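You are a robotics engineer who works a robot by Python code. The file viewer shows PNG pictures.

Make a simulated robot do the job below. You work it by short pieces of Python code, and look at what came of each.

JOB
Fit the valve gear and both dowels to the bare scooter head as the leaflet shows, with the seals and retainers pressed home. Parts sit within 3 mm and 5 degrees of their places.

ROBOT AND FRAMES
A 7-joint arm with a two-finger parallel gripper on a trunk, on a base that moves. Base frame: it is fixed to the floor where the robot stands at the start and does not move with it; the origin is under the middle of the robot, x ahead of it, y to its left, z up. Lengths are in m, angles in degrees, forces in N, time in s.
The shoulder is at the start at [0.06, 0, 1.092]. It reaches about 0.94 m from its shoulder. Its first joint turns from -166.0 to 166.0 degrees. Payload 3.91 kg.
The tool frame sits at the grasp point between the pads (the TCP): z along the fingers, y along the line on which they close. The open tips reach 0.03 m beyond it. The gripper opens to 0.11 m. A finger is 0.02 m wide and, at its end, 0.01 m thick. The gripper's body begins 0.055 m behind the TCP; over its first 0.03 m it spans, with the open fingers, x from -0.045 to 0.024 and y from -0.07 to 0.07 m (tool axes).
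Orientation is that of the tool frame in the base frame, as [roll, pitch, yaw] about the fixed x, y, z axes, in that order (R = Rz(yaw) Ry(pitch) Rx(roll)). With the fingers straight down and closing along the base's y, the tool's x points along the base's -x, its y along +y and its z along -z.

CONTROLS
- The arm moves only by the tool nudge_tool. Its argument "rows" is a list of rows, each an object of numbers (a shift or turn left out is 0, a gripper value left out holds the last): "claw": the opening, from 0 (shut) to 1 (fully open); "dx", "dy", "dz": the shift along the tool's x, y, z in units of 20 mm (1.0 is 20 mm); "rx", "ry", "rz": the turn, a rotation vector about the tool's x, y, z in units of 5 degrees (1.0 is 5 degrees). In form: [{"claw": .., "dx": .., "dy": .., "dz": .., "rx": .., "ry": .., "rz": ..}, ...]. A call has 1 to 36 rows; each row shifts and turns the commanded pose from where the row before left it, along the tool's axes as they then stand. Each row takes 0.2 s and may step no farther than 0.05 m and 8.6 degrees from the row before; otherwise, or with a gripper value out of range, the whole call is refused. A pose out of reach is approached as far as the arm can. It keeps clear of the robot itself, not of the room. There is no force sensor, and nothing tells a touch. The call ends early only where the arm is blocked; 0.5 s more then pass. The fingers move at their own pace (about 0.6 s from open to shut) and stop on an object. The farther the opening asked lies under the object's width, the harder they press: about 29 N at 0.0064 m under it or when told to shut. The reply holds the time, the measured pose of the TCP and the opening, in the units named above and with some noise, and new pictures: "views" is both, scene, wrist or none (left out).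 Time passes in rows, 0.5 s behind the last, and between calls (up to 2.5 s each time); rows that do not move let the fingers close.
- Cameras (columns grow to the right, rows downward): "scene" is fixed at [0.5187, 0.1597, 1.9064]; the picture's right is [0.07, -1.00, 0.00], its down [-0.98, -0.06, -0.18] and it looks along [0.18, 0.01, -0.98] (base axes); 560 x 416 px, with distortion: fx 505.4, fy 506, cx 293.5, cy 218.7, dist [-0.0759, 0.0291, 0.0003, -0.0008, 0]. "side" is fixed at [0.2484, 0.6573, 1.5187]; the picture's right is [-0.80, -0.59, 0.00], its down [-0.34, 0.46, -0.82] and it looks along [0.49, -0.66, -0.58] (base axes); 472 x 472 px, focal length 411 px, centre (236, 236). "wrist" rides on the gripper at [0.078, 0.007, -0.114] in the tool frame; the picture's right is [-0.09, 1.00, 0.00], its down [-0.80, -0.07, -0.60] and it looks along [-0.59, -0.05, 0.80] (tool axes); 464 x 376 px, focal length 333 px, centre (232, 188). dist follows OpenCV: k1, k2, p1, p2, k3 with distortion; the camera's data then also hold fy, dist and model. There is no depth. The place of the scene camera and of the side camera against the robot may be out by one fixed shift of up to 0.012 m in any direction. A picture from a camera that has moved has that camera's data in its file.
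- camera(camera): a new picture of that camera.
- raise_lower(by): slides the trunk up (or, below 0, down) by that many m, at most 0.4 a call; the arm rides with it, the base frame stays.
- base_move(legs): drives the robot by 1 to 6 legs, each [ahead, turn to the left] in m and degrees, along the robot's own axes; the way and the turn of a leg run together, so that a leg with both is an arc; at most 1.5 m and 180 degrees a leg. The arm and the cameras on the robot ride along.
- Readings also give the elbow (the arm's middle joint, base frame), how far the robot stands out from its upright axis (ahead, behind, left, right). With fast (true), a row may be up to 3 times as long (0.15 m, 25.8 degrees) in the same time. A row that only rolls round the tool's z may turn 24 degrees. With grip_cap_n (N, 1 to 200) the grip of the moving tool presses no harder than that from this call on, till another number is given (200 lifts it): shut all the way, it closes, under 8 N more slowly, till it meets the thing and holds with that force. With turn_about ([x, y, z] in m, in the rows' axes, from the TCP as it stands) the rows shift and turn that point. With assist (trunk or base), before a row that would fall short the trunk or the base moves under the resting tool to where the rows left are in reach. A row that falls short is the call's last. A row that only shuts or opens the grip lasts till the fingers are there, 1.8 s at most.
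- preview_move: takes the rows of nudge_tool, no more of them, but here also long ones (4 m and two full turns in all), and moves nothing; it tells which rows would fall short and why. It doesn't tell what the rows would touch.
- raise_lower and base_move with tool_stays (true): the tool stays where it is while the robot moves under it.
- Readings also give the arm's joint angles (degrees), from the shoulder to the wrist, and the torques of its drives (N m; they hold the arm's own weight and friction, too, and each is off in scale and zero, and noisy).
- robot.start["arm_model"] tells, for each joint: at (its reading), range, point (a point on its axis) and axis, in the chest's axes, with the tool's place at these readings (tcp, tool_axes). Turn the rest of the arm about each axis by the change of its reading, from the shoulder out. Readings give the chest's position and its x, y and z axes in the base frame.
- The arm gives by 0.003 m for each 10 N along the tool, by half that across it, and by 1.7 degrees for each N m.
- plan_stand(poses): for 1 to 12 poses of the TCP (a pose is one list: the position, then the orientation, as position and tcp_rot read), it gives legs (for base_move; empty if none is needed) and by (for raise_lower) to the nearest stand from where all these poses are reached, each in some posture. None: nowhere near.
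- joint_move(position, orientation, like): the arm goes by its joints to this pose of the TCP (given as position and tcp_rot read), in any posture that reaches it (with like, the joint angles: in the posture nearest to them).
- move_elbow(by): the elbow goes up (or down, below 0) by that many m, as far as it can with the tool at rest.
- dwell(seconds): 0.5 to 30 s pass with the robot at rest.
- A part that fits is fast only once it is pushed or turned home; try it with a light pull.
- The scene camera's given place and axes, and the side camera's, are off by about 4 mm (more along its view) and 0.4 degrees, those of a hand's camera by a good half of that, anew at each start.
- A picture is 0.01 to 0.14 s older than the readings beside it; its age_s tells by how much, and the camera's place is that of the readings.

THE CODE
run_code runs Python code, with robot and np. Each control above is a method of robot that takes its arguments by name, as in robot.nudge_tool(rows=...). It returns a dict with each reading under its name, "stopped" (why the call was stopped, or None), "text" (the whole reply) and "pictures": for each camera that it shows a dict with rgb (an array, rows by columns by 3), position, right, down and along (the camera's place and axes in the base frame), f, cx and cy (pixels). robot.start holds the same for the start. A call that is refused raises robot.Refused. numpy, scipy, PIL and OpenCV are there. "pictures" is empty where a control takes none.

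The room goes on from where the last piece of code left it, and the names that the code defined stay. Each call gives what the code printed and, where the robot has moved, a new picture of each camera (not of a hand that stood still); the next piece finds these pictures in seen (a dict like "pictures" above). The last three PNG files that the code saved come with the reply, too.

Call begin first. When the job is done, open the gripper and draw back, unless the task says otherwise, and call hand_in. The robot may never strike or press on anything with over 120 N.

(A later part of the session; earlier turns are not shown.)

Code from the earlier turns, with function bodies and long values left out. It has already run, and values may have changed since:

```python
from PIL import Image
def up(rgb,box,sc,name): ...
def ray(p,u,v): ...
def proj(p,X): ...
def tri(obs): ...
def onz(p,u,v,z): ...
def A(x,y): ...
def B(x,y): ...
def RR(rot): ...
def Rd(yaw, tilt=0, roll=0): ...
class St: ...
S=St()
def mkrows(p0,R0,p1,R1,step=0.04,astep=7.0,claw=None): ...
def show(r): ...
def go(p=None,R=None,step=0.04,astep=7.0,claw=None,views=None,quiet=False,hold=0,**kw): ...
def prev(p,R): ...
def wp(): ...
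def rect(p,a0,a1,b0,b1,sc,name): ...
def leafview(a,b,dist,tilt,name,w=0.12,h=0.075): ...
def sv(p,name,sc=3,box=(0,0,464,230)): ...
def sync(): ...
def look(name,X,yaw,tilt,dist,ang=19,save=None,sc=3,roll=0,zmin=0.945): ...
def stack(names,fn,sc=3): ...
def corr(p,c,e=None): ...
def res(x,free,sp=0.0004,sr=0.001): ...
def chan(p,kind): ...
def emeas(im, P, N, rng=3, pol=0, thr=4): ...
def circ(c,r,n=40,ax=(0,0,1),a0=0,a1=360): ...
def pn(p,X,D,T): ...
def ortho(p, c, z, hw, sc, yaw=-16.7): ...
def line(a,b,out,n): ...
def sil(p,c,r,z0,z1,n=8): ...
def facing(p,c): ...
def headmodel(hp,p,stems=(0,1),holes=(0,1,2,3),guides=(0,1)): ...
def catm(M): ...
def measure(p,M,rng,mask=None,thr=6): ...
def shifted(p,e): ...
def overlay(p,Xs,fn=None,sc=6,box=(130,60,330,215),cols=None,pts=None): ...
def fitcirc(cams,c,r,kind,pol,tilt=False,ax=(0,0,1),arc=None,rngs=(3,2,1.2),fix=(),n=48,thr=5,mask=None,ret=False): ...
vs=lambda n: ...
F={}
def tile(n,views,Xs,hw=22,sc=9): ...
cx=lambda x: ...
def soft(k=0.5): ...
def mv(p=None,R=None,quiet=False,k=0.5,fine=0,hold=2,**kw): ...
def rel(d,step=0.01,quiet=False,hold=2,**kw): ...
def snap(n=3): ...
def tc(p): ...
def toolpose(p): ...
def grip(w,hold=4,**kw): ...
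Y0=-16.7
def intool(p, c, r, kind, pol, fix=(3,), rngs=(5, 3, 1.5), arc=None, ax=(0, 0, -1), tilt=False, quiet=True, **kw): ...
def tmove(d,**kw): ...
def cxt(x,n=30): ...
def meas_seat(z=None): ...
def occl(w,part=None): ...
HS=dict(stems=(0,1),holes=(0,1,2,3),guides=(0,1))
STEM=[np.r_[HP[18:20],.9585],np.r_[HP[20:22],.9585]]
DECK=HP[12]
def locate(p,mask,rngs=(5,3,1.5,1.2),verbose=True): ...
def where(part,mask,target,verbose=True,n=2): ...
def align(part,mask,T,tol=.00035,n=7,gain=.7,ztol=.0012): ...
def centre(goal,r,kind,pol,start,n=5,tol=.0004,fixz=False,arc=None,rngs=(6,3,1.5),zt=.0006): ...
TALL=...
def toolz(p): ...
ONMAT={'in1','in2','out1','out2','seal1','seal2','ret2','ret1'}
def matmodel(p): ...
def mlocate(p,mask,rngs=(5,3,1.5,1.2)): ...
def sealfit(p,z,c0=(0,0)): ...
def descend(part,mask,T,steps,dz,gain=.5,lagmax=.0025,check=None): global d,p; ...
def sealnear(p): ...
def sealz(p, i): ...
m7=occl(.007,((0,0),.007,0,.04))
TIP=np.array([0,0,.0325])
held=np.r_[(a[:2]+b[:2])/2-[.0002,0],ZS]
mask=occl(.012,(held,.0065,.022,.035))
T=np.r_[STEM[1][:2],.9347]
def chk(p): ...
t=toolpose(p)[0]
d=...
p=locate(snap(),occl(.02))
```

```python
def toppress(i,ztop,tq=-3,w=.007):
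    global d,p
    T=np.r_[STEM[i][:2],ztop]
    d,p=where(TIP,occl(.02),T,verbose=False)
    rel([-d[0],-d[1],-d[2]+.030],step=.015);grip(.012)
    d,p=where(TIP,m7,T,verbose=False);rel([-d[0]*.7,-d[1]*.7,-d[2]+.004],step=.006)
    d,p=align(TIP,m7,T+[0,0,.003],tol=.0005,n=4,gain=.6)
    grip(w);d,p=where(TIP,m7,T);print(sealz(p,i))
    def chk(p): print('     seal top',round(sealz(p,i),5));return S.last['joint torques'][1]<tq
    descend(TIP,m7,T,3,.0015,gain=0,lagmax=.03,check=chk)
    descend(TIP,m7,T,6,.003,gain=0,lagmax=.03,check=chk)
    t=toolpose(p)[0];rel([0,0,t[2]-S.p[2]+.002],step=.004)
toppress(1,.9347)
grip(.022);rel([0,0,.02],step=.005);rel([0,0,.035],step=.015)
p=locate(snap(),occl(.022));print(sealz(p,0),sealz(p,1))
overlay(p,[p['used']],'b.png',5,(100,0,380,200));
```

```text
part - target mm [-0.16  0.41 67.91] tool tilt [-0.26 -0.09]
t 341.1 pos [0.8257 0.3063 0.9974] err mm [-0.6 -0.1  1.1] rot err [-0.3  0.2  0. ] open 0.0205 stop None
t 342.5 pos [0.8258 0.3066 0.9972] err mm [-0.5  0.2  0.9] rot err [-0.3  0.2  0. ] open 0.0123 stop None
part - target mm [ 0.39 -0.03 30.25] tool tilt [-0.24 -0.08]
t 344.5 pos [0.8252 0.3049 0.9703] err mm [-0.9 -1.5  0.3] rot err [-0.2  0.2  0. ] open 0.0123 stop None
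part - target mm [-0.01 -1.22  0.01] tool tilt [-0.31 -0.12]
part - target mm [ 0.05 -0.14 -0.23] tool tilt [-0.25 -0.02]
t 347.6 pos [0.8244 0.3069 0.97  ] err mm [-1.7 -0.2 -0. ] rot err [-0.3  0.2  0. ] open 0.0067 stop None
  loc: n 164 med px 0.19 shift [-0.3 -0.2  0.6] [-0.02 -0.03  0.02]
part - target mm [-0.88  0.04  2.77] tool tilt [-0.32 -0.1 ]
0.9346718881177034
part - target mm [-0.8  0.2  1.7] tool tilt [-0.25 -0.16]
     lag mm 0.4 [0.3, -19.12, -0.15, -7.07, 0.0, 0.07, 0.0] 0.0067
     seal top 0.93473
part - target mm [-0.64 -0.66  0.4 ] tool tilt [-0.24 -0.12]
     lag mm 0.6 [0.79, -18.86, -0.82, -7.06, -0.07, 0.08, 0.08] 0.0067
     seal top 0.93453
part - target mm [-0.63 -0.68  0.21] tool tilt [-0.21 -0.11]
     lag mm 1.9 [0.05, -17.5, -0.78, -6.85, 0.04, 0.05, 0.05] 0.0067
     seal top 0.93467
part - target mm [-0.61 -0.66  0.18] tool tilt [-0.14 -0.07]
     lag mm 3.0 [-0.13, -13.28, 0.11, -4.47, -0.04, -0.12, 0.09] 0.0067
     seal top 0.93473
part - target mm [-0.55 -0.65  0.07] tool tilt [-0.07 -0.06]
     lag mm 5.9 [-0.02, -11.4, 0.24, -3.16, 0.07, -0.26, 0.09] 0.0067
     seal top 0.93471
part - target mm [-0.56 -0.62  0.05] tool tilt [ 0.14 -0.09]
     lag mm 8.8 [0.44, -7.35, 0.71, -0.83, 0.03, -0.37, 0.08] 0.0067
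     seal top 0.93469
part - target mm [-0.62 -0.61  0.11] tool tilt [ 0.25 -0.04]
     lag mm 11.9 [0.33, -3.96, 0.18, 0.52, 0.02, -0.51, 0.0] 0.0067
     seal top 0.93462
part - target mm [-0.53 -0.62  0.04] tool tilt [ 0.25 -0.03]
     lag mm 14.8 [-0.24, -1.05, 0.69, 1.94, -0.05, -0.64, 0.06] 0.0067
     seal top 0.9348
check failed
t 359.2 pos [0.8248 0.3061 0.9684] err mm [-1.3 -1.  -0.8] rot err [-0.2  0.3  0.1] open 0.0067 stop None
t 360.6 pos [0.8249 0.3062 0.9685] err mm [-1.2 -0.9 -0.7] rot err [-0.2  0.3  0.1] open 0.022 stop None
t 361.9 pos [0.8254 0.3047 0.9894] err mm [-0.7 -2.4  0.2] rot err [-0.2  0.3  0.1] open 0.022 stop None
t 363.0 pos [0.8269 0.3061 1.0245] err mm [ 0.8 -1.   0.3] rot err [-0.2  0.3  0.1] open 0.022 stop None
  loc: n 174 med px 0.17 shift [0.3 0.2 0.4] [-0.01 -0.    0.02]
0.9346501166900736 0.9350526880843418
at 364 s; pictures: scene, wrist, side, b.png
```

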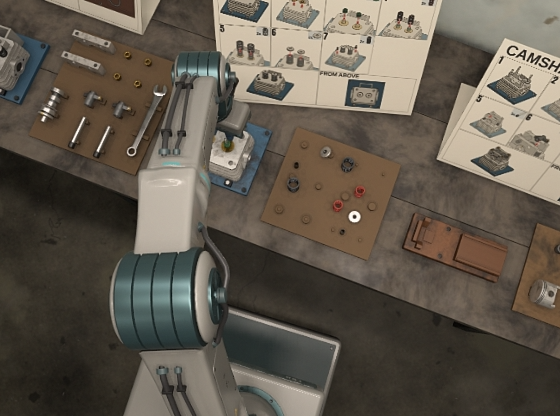

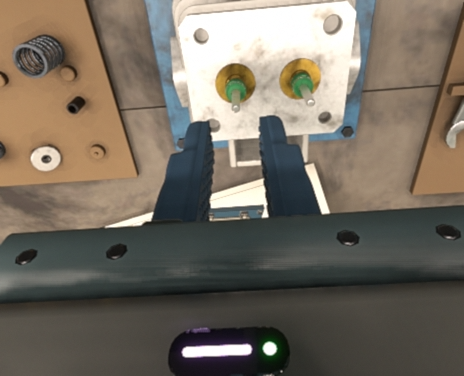

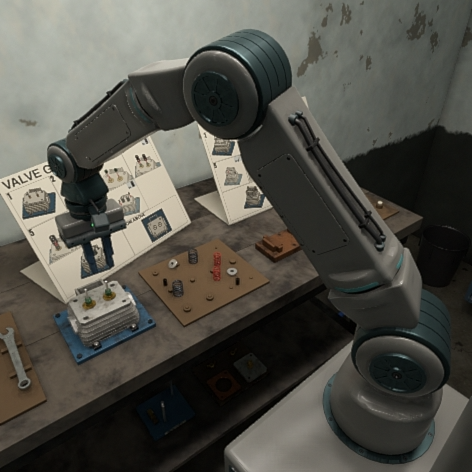

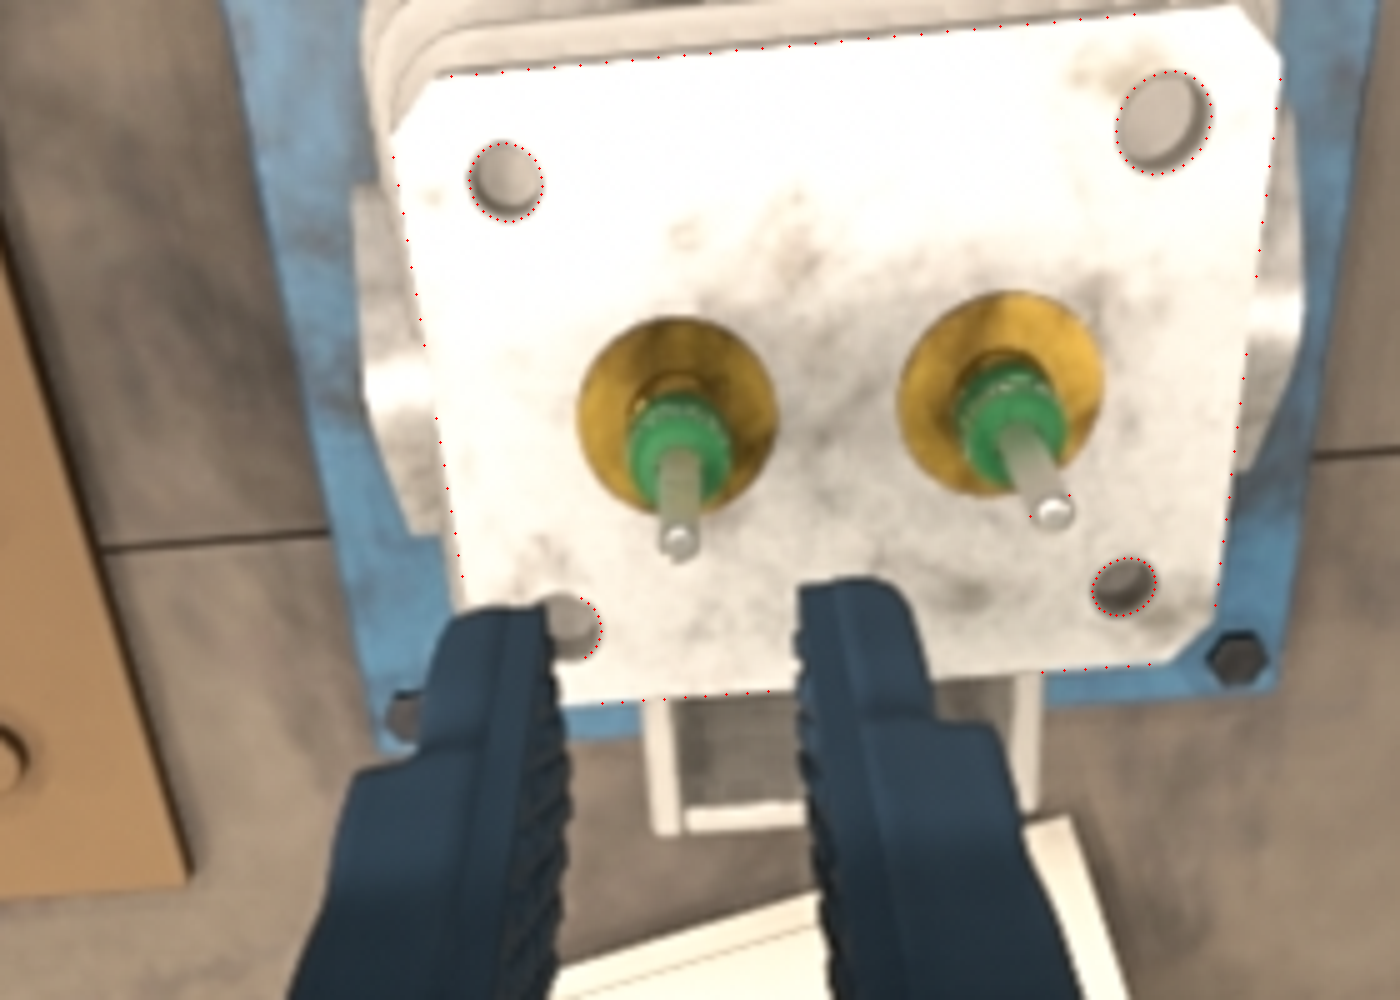

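```python
T=np.r_[STEM[1][:2],.9347]
d,p=where(TIP,occl(.022),T,verbose=False)
rel([-d[0],-d[1],-d[2]-.008],step=.012)
d,p=align(TIP,mask,T+[0,0,-.0085],tol=.0004,n=5,gain=.6)
grip(.016,hold=2);grip(0.0,grip_cap_n=3,hold=6)
ims=[]
for k in range(4):
    d,p=where(TIP,mask,T,verbose=False);print('   seal top',round(sealz(p,1),5),S.last['joint torques'],S.last['opening'])
    ims.append(overlay(p,[circ([*STEM[1][:2],.9244],.0061,24)[0]],None,6,(205,100,265,190)))
    if k<3:rel([0,0,.0012],quiet=True)
Image.fromarray(np.hstack(ims)).save('a.png')
grip(.022,grip_cap_n=200);
```

```text
part - target mm [ 0.41 -0.18 56.84] tool tilt [-0.37 -0.04]
t 365.7 pos [0.8245 0.3057 0.96  ] err mm [-1.2 -1.6  0.6] rot err [-0.2  0.3  0.1] open 0.022 stop None
part - target mm [-0.15 -0.49  0.3 ] tool tilt [-0.26  0.02]
part - target mm [-0.12 -0.47  0.31] tool tilt [-0.27 -0.  ]
part - target mm [-1.01  0.69  1.21] tool tilt [-0.32 -0.08]
part - target mm [0.08 0.81 0.09] tool tilt [-0.33 -0.04]
part - target mm [ 0.22 -0.07 -0.05] tool tilt [-0.31 -0.08]
t 372.0 pos [0.8256 0.3069 0.9585] err mm [-0.8 -0.1 -0.2] rot err [-0.2  0.3  0.1] open 0.0157 stop None
t 373.8 pos [0.8256 0.3068 0.9585] err mm [-0.8 -0.2 -0.2] rot err [-0.2  0.3  0.1] open 0.0125 stop None
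part - target mm [ 0.35  0.03 -8.65] tool tilt [-0.33 -0.14]
   seal top 0.93484 [-0.35, -19.34, -0.51, -7.18, 0.08, 0.0, 0.02] 0.0125
part - target mm [ 0.41  0.02 -8.63] tool tilt [-0.36 -0.12]
   seal top 0.93491 [-0.07, -19.92, -0.47, -7.74, -0.02, -0.02, 0.07] 0.0126
part - target mm [ 0.49 -0.01 -7.49] tool tilt [-0.33 -0.15]
   seal top 0.93484 [-0.24, -20.49, -0.58, -7.65, 0.06, -0.03, 0.04] 0.0126
part - target mm [ 0.12  0.09 -6.27] tool tilt [-0.24 -0.1 ]
   seal top 0.93476 [0.08, -19.51, -0.91, -6.45, 0.01, 0.36, 0.03] 0.0125
t 379.3 pos [0.8263 0.3055 0.9624] err mm [-0.1 -1.5  0.1] rot err [-0.2  0.3  0.1] open 0.0218 stop None
at 379 s; pictures: scene, wrist, side, a.png
```

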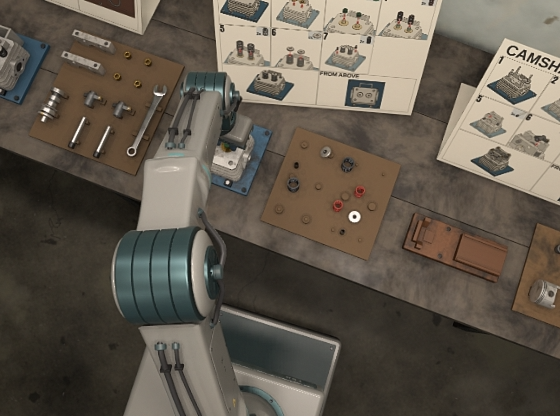

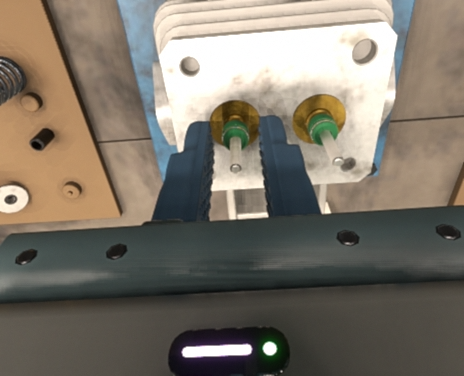

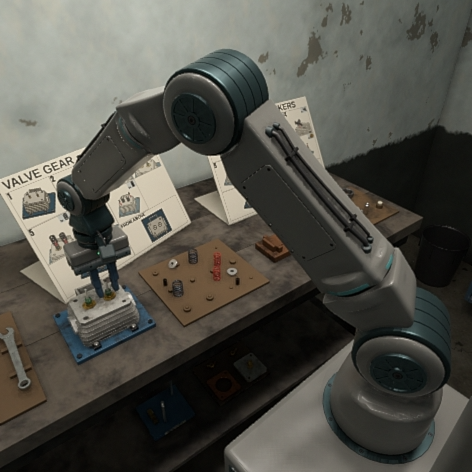

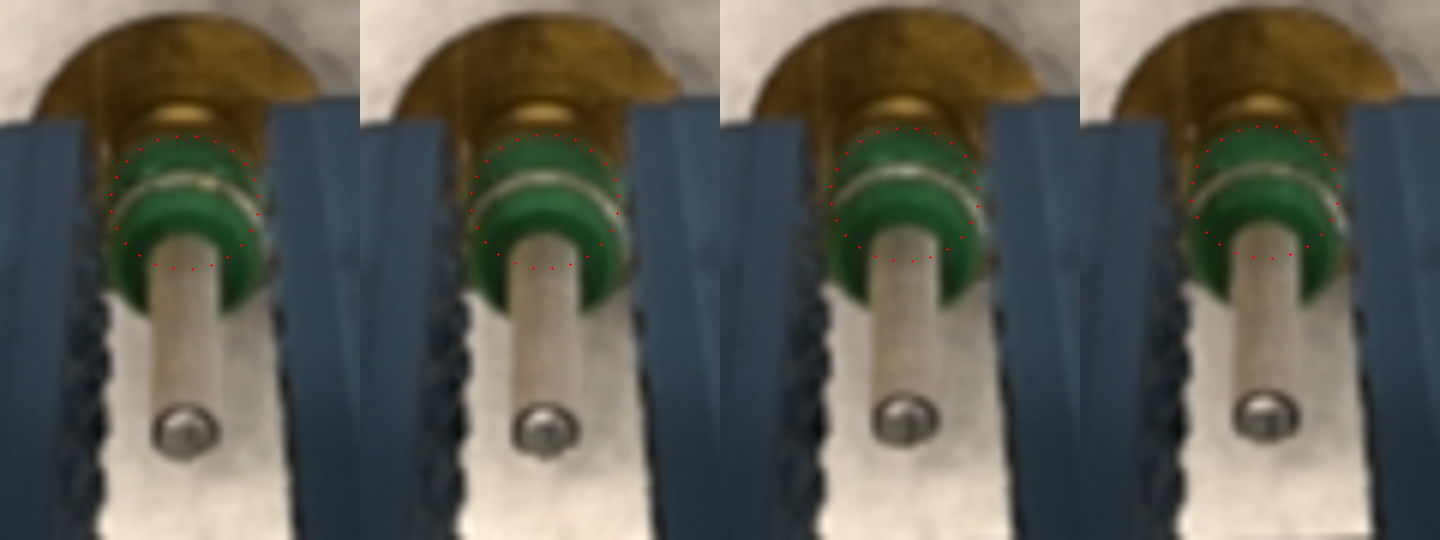

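```python
rel([0,0,.02],step=.005);rel([0,0,.045],step=.015)
def approach(n,yaw,w,goal,ztop,r,kind,pol=-1,arc=(90,270),hover=.045):
    c=F[n][:2]
    mv([c[0],c[1],max(S.p[2],.99)],Rd(yaw),claw=w/.11);mv([c[0],c[1],ztop+hover],step=.03)
    for g in (goal,goal,goal,None):
        p=snap(2);q=mlocate(p,occl(w));t,R=toolpose(q);z=(t[2]*2+toolz(p))/3-ztop
        c0=R.T@(np.r_[c,ztop]-t)
        a=intool(p,[c0[0],c0[1],z],r,kind,pol,fix=(2,),rngs=(4,2,1.5),arc=arc);print('  in tool',np.round(a[:4]*1000,2))
        e=np.array([a[0]+.0005,a[1],z-goal])
        if g is None or (np.linalg.norm(e[:2])<.0005 and abs(e[2])<.001):break
        tmove(e*[.7,.7,1],step=.006,quiet=True)
    return a,p
ZI=.8893
a,p=approach('in1',Y0,.030,.012,ZI,.0091,'red')
overlay(tc(p),[cxt(a),circ([a[0],a[1],a[2]+.0327],.0091,30)[0]],'a.png');
```

```text
t 380.6 pos [0.8257 0.3053 0.9835] err mm [-0.7 -1.7  1.2] rot err [-0.3  0.2  0.1] open 0.0218 stop None
t 381.7 pos [0.8256 0.3071 1.0275] err mm [-0.8  0.1  0.2] rot err [-0.3  0.2  0.1] open 0.0218 stop None
t 383.7 pos [0.7262 0.0748 1.0278] err mm [0.2 0.1 0.5] rot err [-0.2  0.2  0.1] open 0.0297 stop None
t 385.1 pos [0.7244 0.0743 0.9342] err mm [-1.6 -0.4 -0.1] rot err [-0.2 -0.2  0.1] open 0.0297 stop None
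  mloc: n 71 med px 0.22 shift [ 1.8 -0.   1.6] [-0.05  0.01 -0.02]
  in tool [-0.47  0.11 45.34  9.09]
  mloc: n 47 med px 0.3 shift [0.3 1.  2. ] [ 0.03  0.   -0.32]
  in tool [-0.97  0.73 12.45  9.1 ]
  mloc: n 47 med px 0.2 shift [0.5 1.1 2. ] [ 0.05 -0.01 -0.49]
  in tool [-0.72  0.81 12.42  9.23]
  mloc: n 44 med px 0.29 shift [0.7 0.4 1.6] [ 0.06 -0.   -0.3 ]
  in tool [-0.14  0.49 11.86  8.65]
at 390 s; pictures: scene, wrist, side, a.png
```

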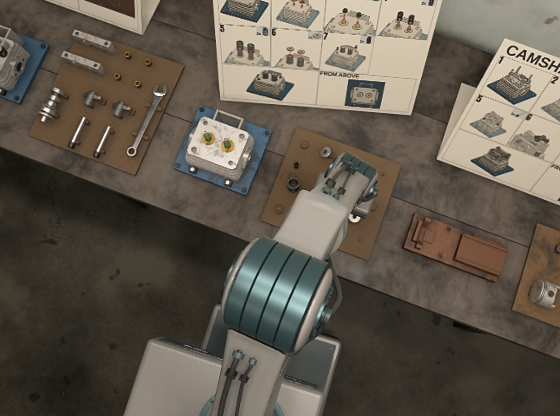

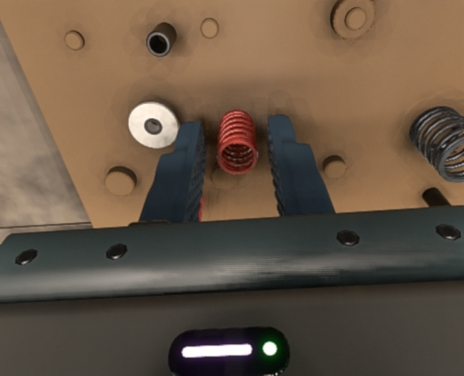

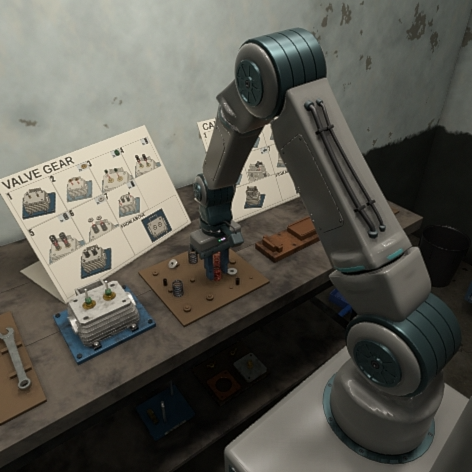

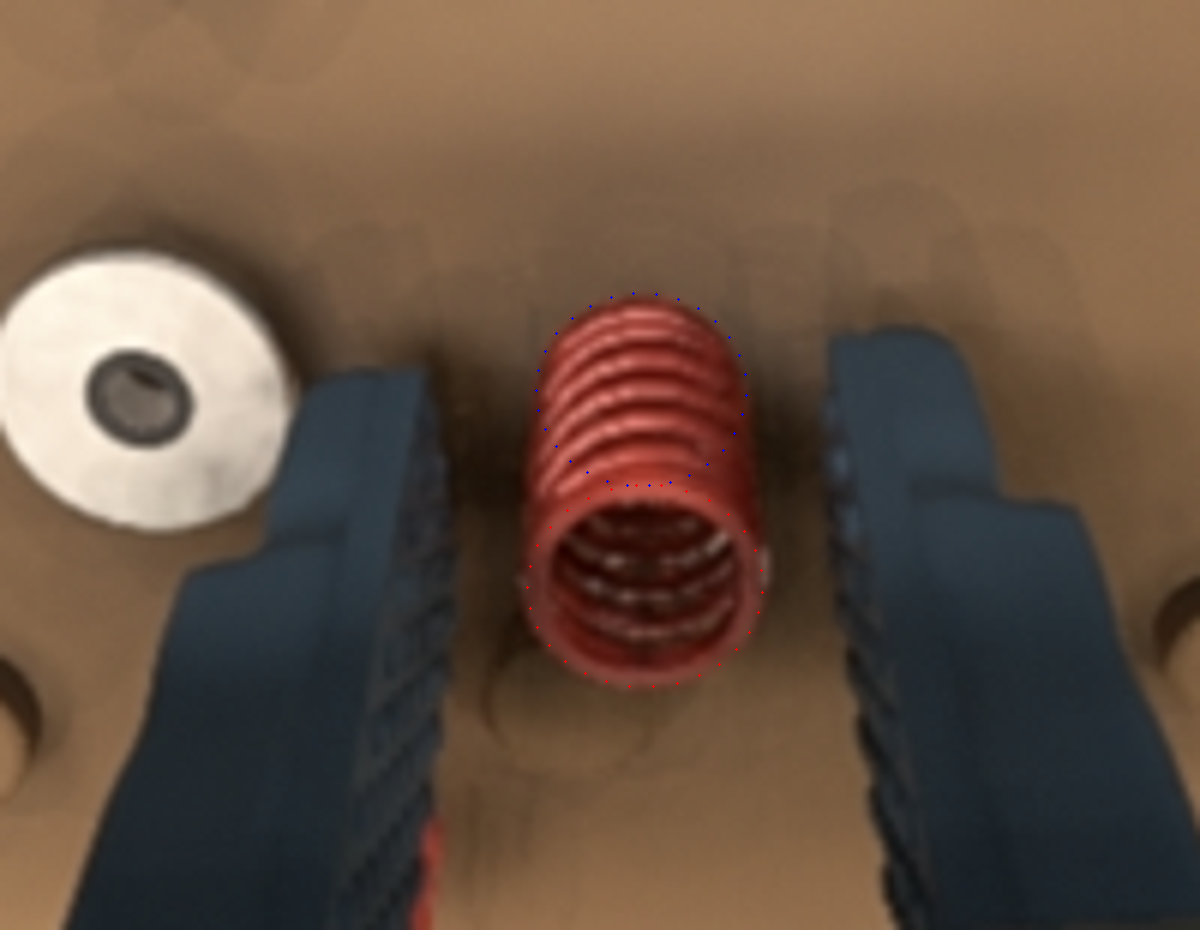

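```python
MAT=.8566
zr=[toolz(p)]
grip(.023,hold=2);grip(0.0,grip_cap_n=14,hold=5);p=snap(2);zr.append(toolz(p));print(zr,S.p)
zt=np.mean(zr+[S.p[2]])+.0002;ZB=zt-MAT;ZT=zt-ZI
rel([0,0,.012],step=.004);rel([0,0,.04],step=.02);ONMAT.discard('in1')
rel([0,0,.09],step=.03);mv([*STEM[0][:2],1.03],Rd(Y0))
def springfit(p,r,kind,pol,c=(-.0004,0)):
    a=intool(p,[c[0],c[1],ZT],r,kind,pol,fix=(2,3),rngs=(4,2,1.5),arc=(110,250))
    b=intool(p,[c[0],c[1],ZB-.0005],r,kind,pol,fix=(2,3),rngs=(4,2,1.5),arc=(-70,70));print('top',np.round(a[:4]*1000,2),'bottom',np.round(b[:4]*1000,2));return a,b
p=snap();a,b=springfit(p,.009,'red',-1)
held=np.r_[b[:2],ZB];mask=occl(.018,(held,.0095,ZT,ZB));HS['stems']=()
d,p=where(held,mask,STEM[0])
overlay(tc(p),[cxt(a),cxt(b)],'a.png');
```

```text
t 391.2 pos [0.7249 0.0741 0.8997] err mm [-1.9 -1.6 -0.4] rot err [-0.2 -0.2  0.1] open 0.0227 stop None
t 392.8 pos [0.725  0.0742 0.8996] err mm [-1.8 -1.5 -0.5] rot err [-0.2 -0.2  0.1] open 0.0178 stop None
[np.float64(0.8999679041082809), np.float64(0.8997605071562611)] [0.7268 0.0757 0.9001]
t 394.4 pos [0.7259 0.0746 0.9117] err mm [-0.9 -1.1 -0.4] rot err [-0.2 -0.2  0.1] open 0.0178 stop None
t 395.4 pos [0.7242 0.0745 0.9511] err mm [-2.6 -1.2 -1. ] rot err [-0.2 -0.2  0.1] open 0.0178 stop None
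t 396.5 pos [0.7248 0.0739 1.0404] err mm [-2.  -1.8 -1.7] rot err [-0.1 -0.1  0.1] open 0.0178 stop None
t 398.6 pos [0.8372 0.3463 1.0329] err mm [-0.4 -0.6  2.9] rot err [0.3 0.  0.1] open 0.0178 stop None
top [ 1.19 -0.01 10.84  9.  ] bottom [-0.14 -0.16 43.04  9.  ]
  loc: n 167 med px 0.17 shift [0.1 0.8 0.5] [ 0.03 -0.    0.  ]
part - target mm [-0.33 -0.07 31.03] tool tilt [-0.03  0.33]
at 400 s; pictures: scene, wrist, side, a.png
```

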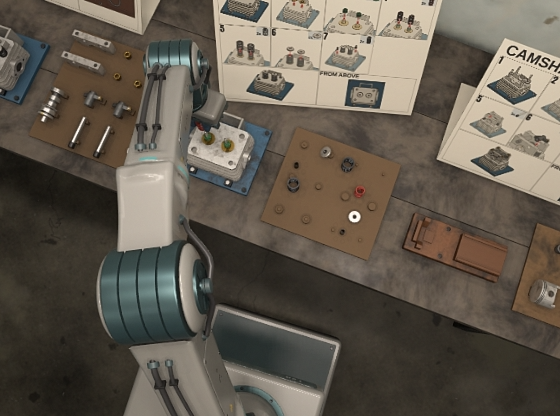

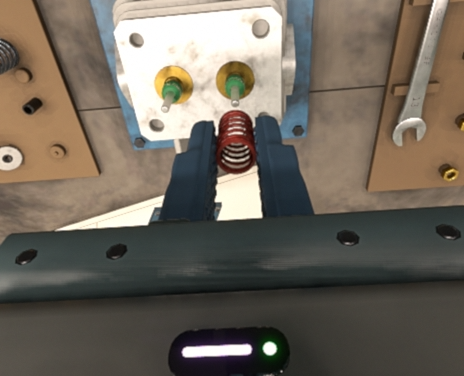

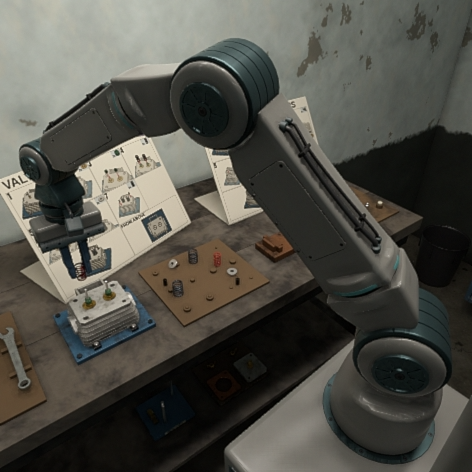

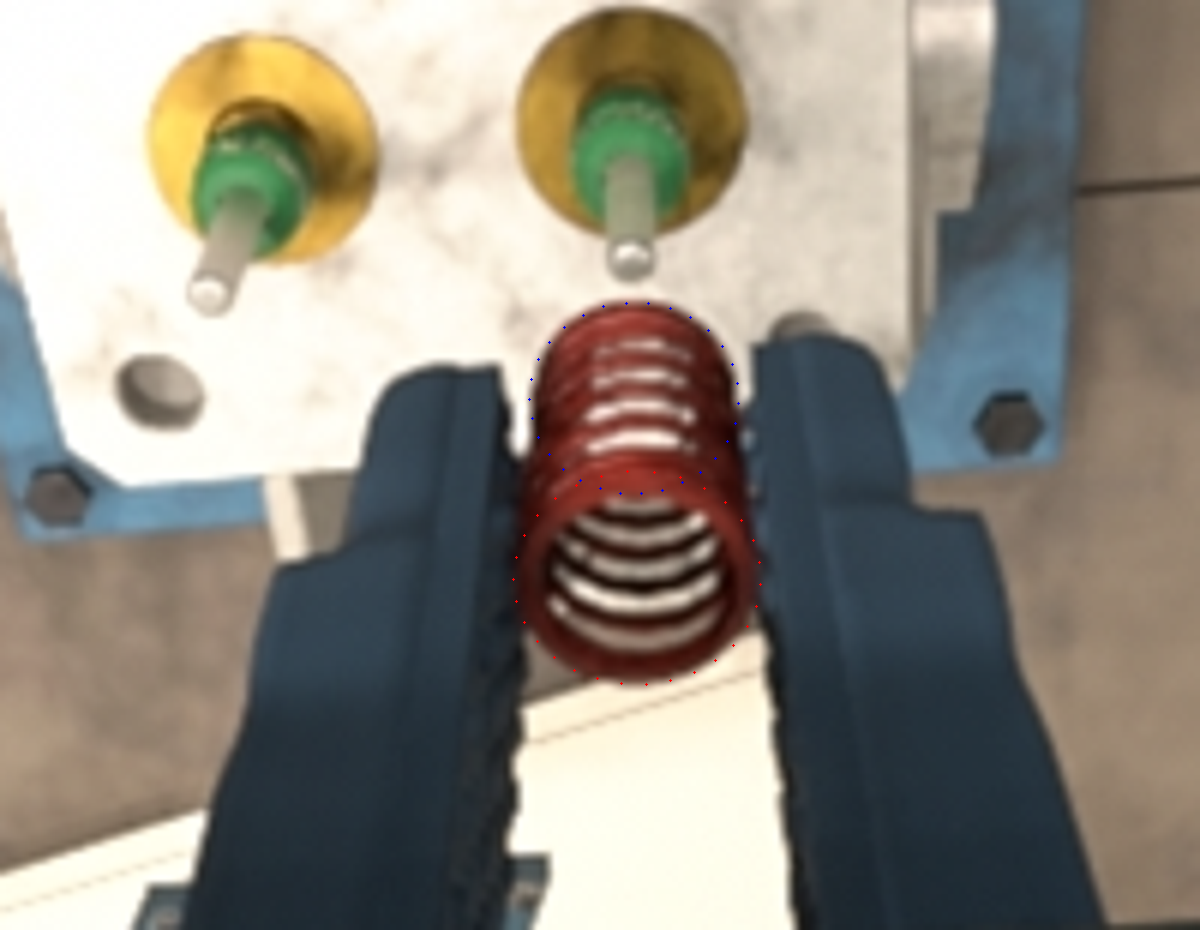

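```python
held=np.array([.0004,-.0001,ZB])
def placespring(i,r,kind,pol,zal=.938):
    global d,p
    T=np.r_[STEM[i][:2],DECK]
    d,p=where(held,mask,T,verbose=False)
    rel([-d[0],-d[1],-d[2]+.046],step=.01)
    d,p=where(held,mask,T,verbose=False);assert np.linalg.norm(d[:2])<.002
    rel([-d[0]*.6,-d[1]*.6,-d[2]+zal-DECK],step=.006)
    d,p=align(held,mask,np.r_[STEM[i][:2],zal],tol=.0005,n=5,gain=.6)
    d,p=where(held,mask,T,verbose=False)
    a0,b0=springfit(p,r,kind,pol,held)
    def chk(p):
        a,b=springfit(p,r,kind,pol,held);return abs(a[0]-a0[0])<.001
    n=int(np.ceil((d[2]-.0020)/.003))
    return descend(held,mask,T,n,(d[2]-.0020)/n,gain=.4,lagmax=.002,check=chk)
print(placespring(0,.009,'red',-1))
overlay(p,[p['used']],'a.png',5,(100,0,380,200));
```

```text
part - target mm [-0.89  0.2  72.38] tool tilt [-0.02  0.32]
t 401.1 pos [0.8387 0.3468 1.0068] err mm [0.2 0.1 3.2] rot err [ 0.3  0.1 -0.1] open 0.0178 stop None
part - target mm [ 0.59  0.25 44.91] tool tilt [-0.04  0.29]
t 403.2 pos [0.839  0.3453 0.9816] err mm [ 0.8 -1.2  2.1] rot err [ 0.3 -0.1  0. ] open 0.0178 stop None
part - target mm [ 1.42 -0.13 -0.72] tool tilt [-0.07  0.33]
part - target mm [ 0.07 -0.06  0.1 ] tool tilt [-0.12  0.32]
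part - target mm [ 0.11 -0.09 20.71] tool tilt [-0.12  0.31]
top [ 1.22 -0.02 10.84  9.  ] bottom [ 0.07  0.02 43.04  9.  ]
part - target mm [-0.16  0.01 17.91] tool tilt [0.01 0.4 ]
     lag mm -0.1 [0.59, -19.52, -0.64, -7.3, -0.03, 0.1, 0.07] 0.0178
top [ 1.22 -0.06 10.84  9.  ] bottom [ 0.03 -0.09 43.04  9.  ]
part - target mm [-0.94  0.18 15.21] tool tilt [-0.04  0.32]
     lag mm -0.2 [-0.15, -19.58, -0.59, -7.2, 0.01, 0.1, 0.08] 0.0178
top [ 1.27 -0.02 10.84  9.  ] bottom [ 0.07 -0.05 43.04  9.  ]
part - target mm [ 0.11  0.31 12.09] tool tilt [-0.06  0.38]
     lag mm -0.6 [0.07, -19.73, -0.58, -7.3, -0.06, 0.09, 0.07] 0.0178
top [ 1.2  -0.03 10.84  9.  ] bottom [ 0.07 -0.13 43.04  9.  ]
part - target mm [0.19 0.4  9.39] tool tilt [-0.05  0.36]
     lag mm -0.6 [0.03, -19.91, 0.01, -7.57, -0.03, 0.07, 0.07] 0.0178
top [ 1.21 -0.   10.84  9.  ] bottom [ 0.1  -0.12 43.04  9.  ]
part - target mm [ 0.08 -0.12  6.83] tool tilt [-0.04  0.36]
     lag mm -0.5 [-0.29, -19.77, -0.47, -7.25, 0.01, 0.08, 0.08] 0.0178
top [ 1.2  -0.02 10.84  9.  ] bottom [ 0.05 -0.15 43.04  9.  ]
part - target mm [ 0.01 -0.22  4.38] tool tilt [-0.    0.37]
     lag mm -0.3 [-0.14, -19.08, -0.52, -7.15, -0.12, 0.09, 0.12] 0.0178
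top [ 1.18  0.03 10.84  9.  ] bottom [ 0.1  -0.08 43.04  9.  ]
part - target mm [-0.   -0.13  2.42] tool tilt [-0.01  0.35]
     lag mm 0.4 [0.45, -18.36, -0.37, -6.37, -0.06, -0.05, 0.13] 0.0178
top [ 1.16 -0.01 10.84  9.  ] bottom [ 0.11 -0.15 43.04  9.  ]
True
at 414 s; pictures: scene, wrist, side, a.png
```

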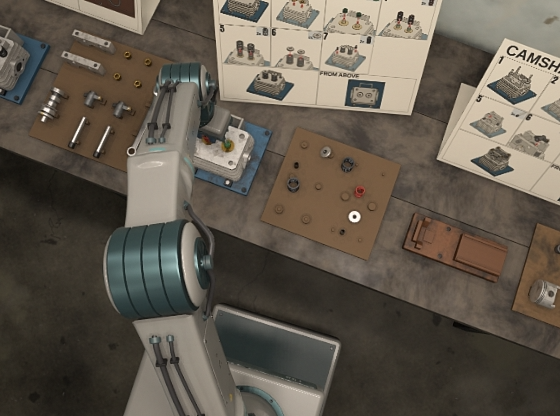

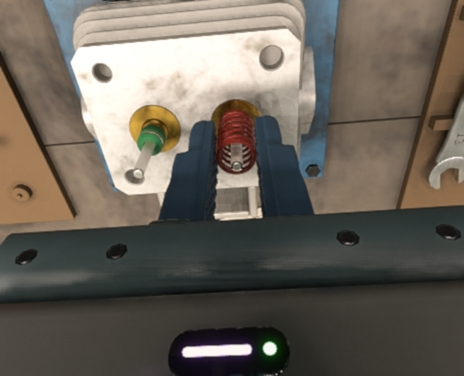

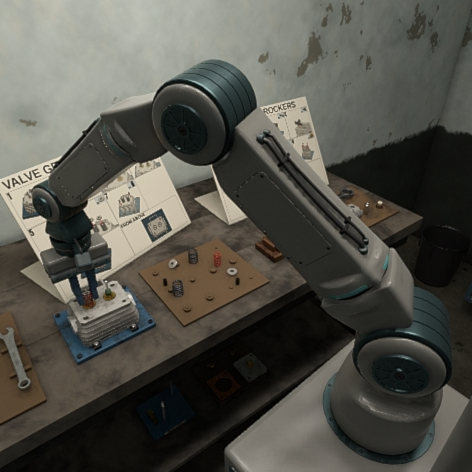

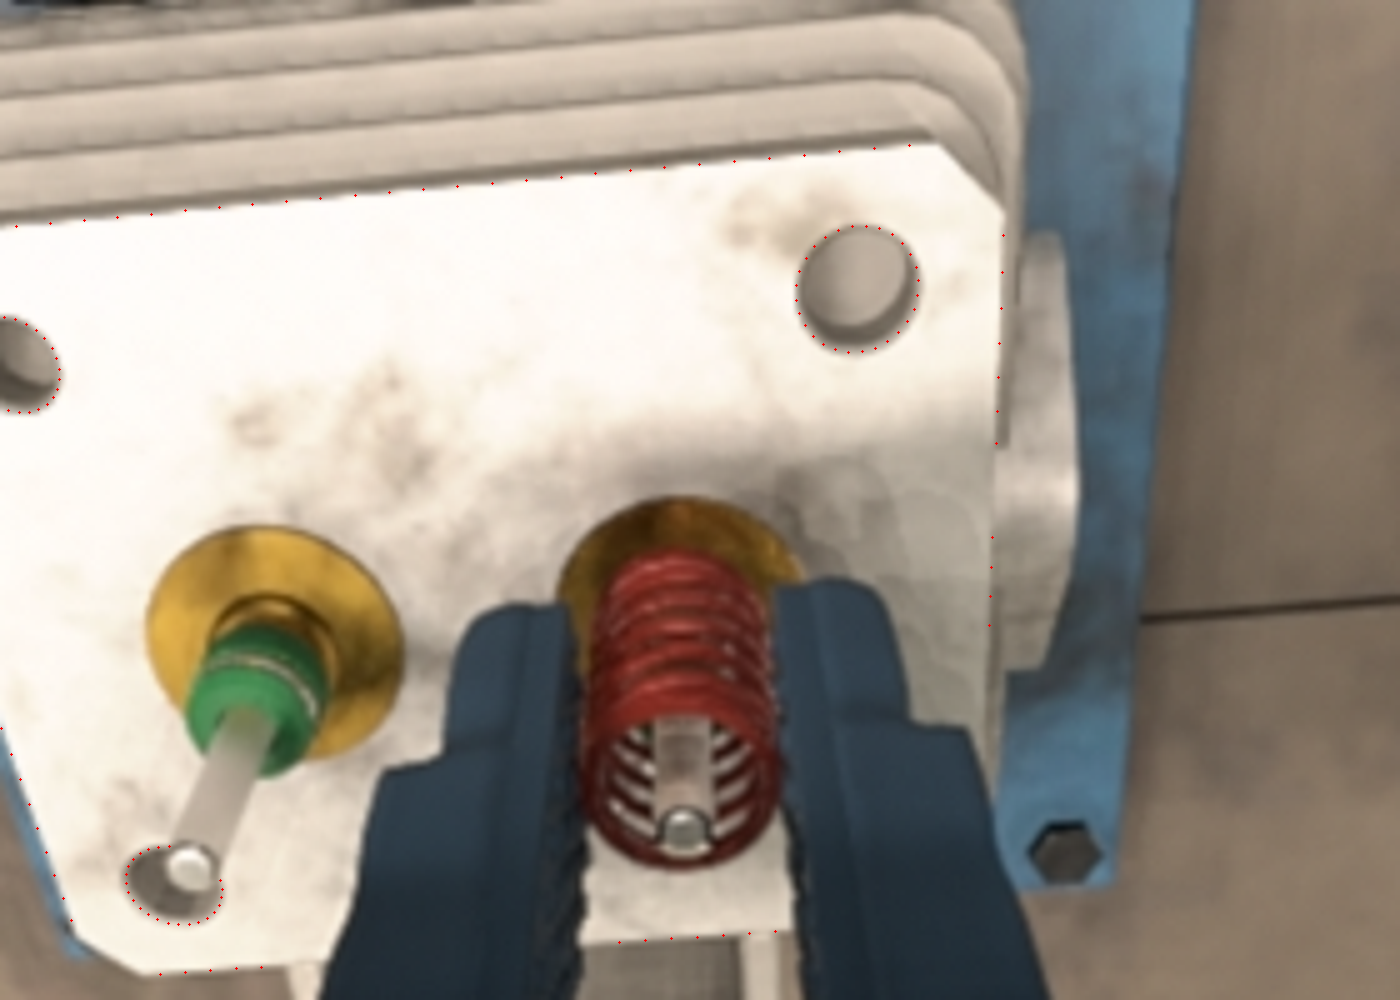

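```python
T=np.r_[STEM[0][:2],DECK]
descend(held,mask,T,1,.0015,gain=0)
rel([0,0,.0015],quiet=True)
grip(.028);rel([0,0,.025],step=.005);rel([0,0,.04],step=.015)
TALL.append((STEM[0],.0095,DECK,.953))
p=locate(snap(),occl(.028))
def onhead(p,i,r,kind,pol,h):
    a=fitcirc([p],np.r_[STEM[i][:2],DECK+h],r,kind,pol,fix=(2,3),arc=(110,250),rngs=(4,2,1.5),ret=True)
    b=fitcirc([p],np.r_[STEM[i][:2],DECK+.002],r,kind,pol,fix=(2,3),arc=(-70,70),rngs=(4,2,1.5),ret=True)
    print('top off',np.round((a[:2]-STEM[i][:2])*1000,2),'bottom off',np.round((b[:2]-STEM[i][:2])*1000,2));return a,b
a,b=onhead(p,0,.009,'red',-1,.033)
overlay(p,[p['used'],cx(a),cx(b)],'a.png',5,(100,0,380,200));
```

```text
part - target mm [ 0.04 -0.14  2.35] tool tilt [0.09 0.33]
     lag mm 1.4 [0.3, -16.37, -0.5, -4.99, 0.0, -0.11, 0.03] 0.0178
t 417.4 pos [0.8379 0.3459 0.962 ] err mm [ 0.3 -0.5  0.8] rot err [ 0.3 -0.1  0. ] open 0.0275 stop None
t 418.9 pos [0.8383 0.3463 0.9878] err mm [ 0.7 -0.1  1.6] rot err [ 0.2 -0.1  0. ] open 0.0275 stop None
t 420.0 pos [0.8382 0.347  1.0268] err mm [0.6 0.6 0.6] rot err [ 0.3 -0.1  0. ] open 0.0275 stop None
  loc: n 176 med px 0.17 shift [ 0.  -0.6  0.1] [ 0.01  0.01 -0.12]
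top off [ 0.36 -0.38] bottom off [ 0.59 -0.49]
at 421 s; pictures: scene, wrist, side, a.png
```

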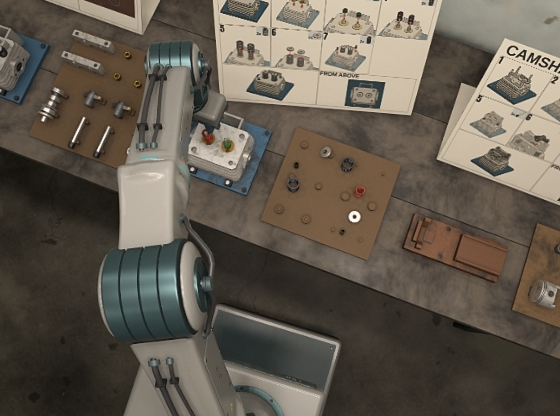

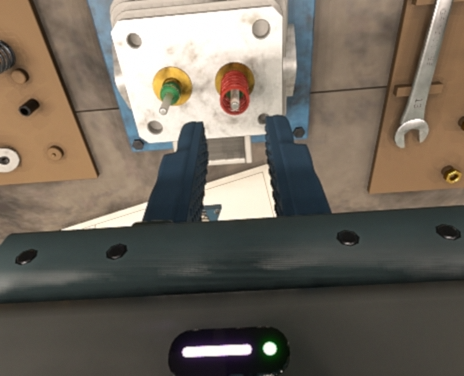

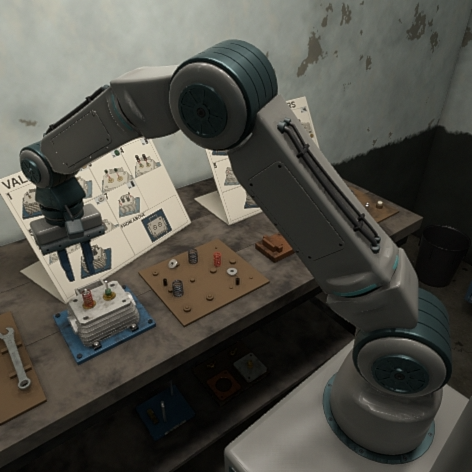

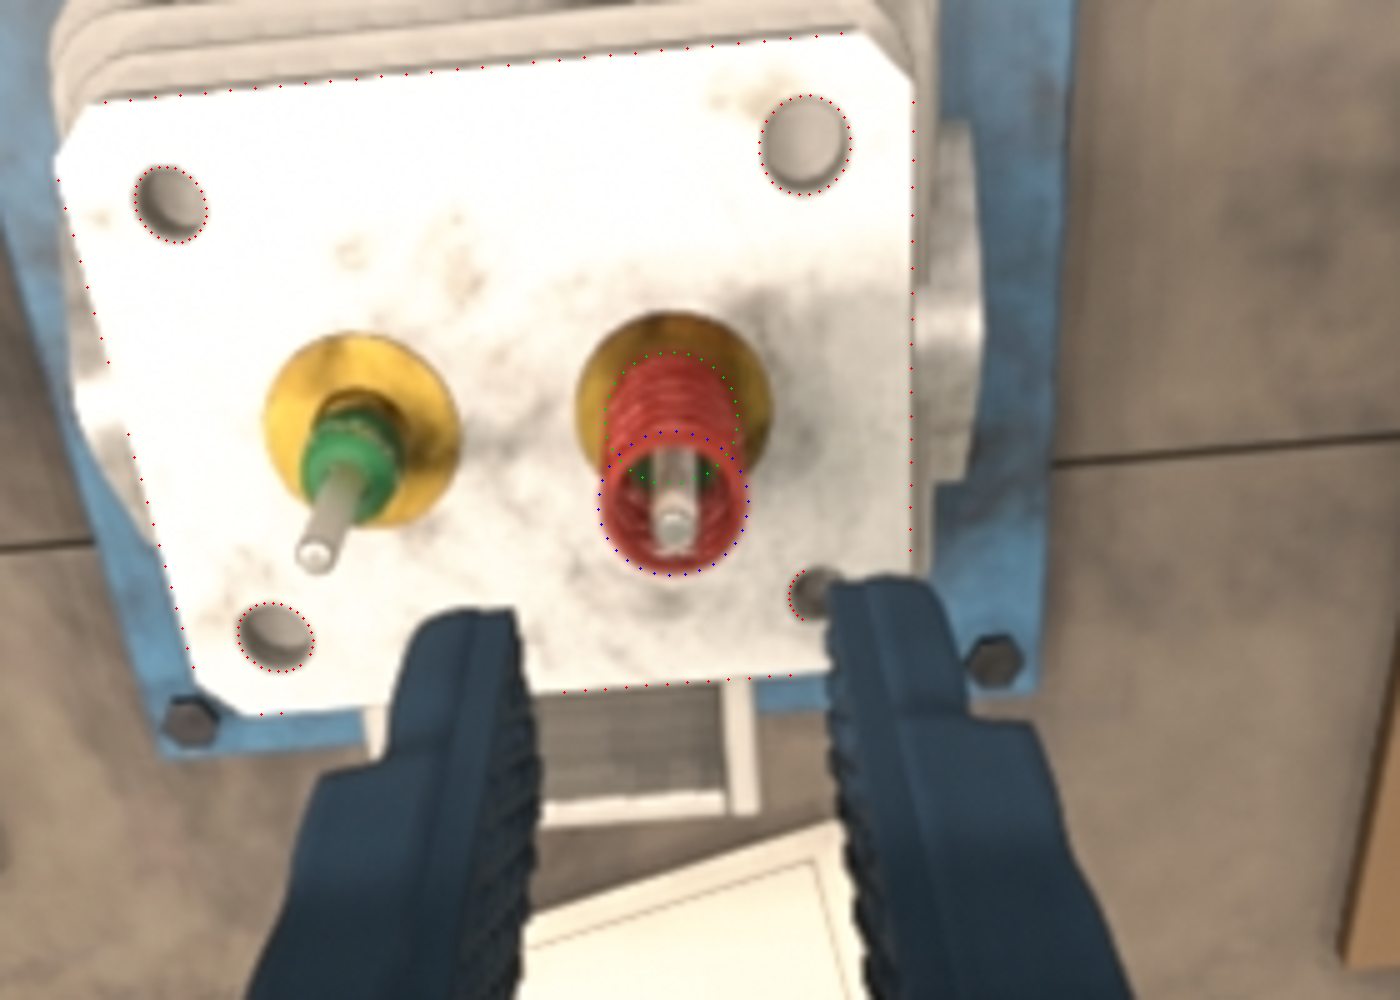

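```python
def takespring(n,r,kind,pol,w,ztop,yaw=Y0):
    global ZB,ZT
    a,p=approach(n,yaw,w,.012,ztop,r,kind,pol)
    overlay(tc(p),[cxt(a)],'b.png')
    assert np.linalg.norm(a[:2])<.002
    zr=[toolz(p)]
    grip(2*r+.005,hold=2);grip(0.0,grip_cap_n=14,hold=5);p=snap(2);zr.append(toolz(p));print(zr,S.p)
    zt=np.mean(zr+[S.p[2]])+.0002;ZB=zt-MAT;ZT=zt-ztop
    rel([0,0,.012],step=.004);rel([0,0,.04],step=.02);ONMAT.discard(n)
    rel([0,0,.09],step=.03)
ZI=.8885
takespring('in2',.009,'red',-1,.030,ZI)
mv([*STEM[1][:2],1.03],Rd(Y0))
p=snap();a,b=springfit(p,.009,'red',-1)
held=np.r_[(a[:2]+b[:2])/2,ZB];mask=occl(.018,(held,.0095,ZT,ZB))
d,p=where(held,mask,STEM[1])
overlay(tc(p),[cxt(a),cxt(b)],'a.png');
```

```text
t 422.9 pos [0.7575 0.0304 1.0279] err mm [-1.8 -0.7  1.7] rot err [ 0.2  0.  -0.4] open 0.0294 stop None
t 424.4 pos [0.7574 0.0332 0.934 ] err mm [-1.9  2.1  0.5] rot err [-0.3 -0.  -0. ] open 0.0294 stop None
  mloc: n 72 med px 0.18 shift [-0.3 -0.   1. ] [0.02 0.01 0.07]
  in tool [-0.75 -1.27 45.25  9.08]
  mloc: n 52 med px 0.31 shift [1.  0.5 0.1] [ 0.02 -0.    0.05]
  in tool [ 0.02  0.14 11.18  9.22]
  mloc: n 52 med px 0.2 shift [ 0.5 -0.2 -0.4] [-0.03  0.07  0.01]
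  in tool [-0.39 -0.02 12.51  8.97]
t 429.2 pos [0.7594 0.0311 0.9009] err mm [ 0.5  0.7 -0.2] rot err [-0.3  0.1  0.1] open 0.0228 stop None
t 430.8 pos [0.7595 0.0312 0.9009] err mm [ 0.6  0.8 -0.2] rot err [-0.3  0.1  0.1] open 0.0176 stop None
[np.float64(0.9011781276811637), np.float64(0.9010730388558446)] [0.7589 0.0304 0.9011]
t 432.4 pos [0.7577 0.0316 0.9132] err mm [-1.2  1.2  0.1] rot err [-0.3  0.1  0.1] open 0.0176 stop None
t 433.4 pos [0.7597 0.0316 0.9529] err mm [ 0.8  1.2 -0.2] rot err [-0.3  0.1  0.1] open 0.0176 stop None
t 434.6 pos [0.7592 0.0305 1.0424] err mm [ 0.3  0.1 -0.7] rot err [-0.3  0.1 -0.1] open 0.0176 stop None
t 436.7 pos [0.8262 0.3061 1.0307] err mm [ 0.7 -0.2  0.7] rot err [ 0.1  0.2 -0.1] open 0.0176 stop None
top [-0.54 -0.07 12.81  9.  ] bottom [-0.96 -0.16 44.21  9.  ]
  loc: n 159 med px 0.18 shift [ 0.5 -0.2 -0.4] [ 0.    0.01 -0.08]
part - target mm [ 0.94 -0.04 27.67] tool tilt [-0.15  0.08]
at 438 s; pictures: scene, wrist, side, b.png, a.png
```

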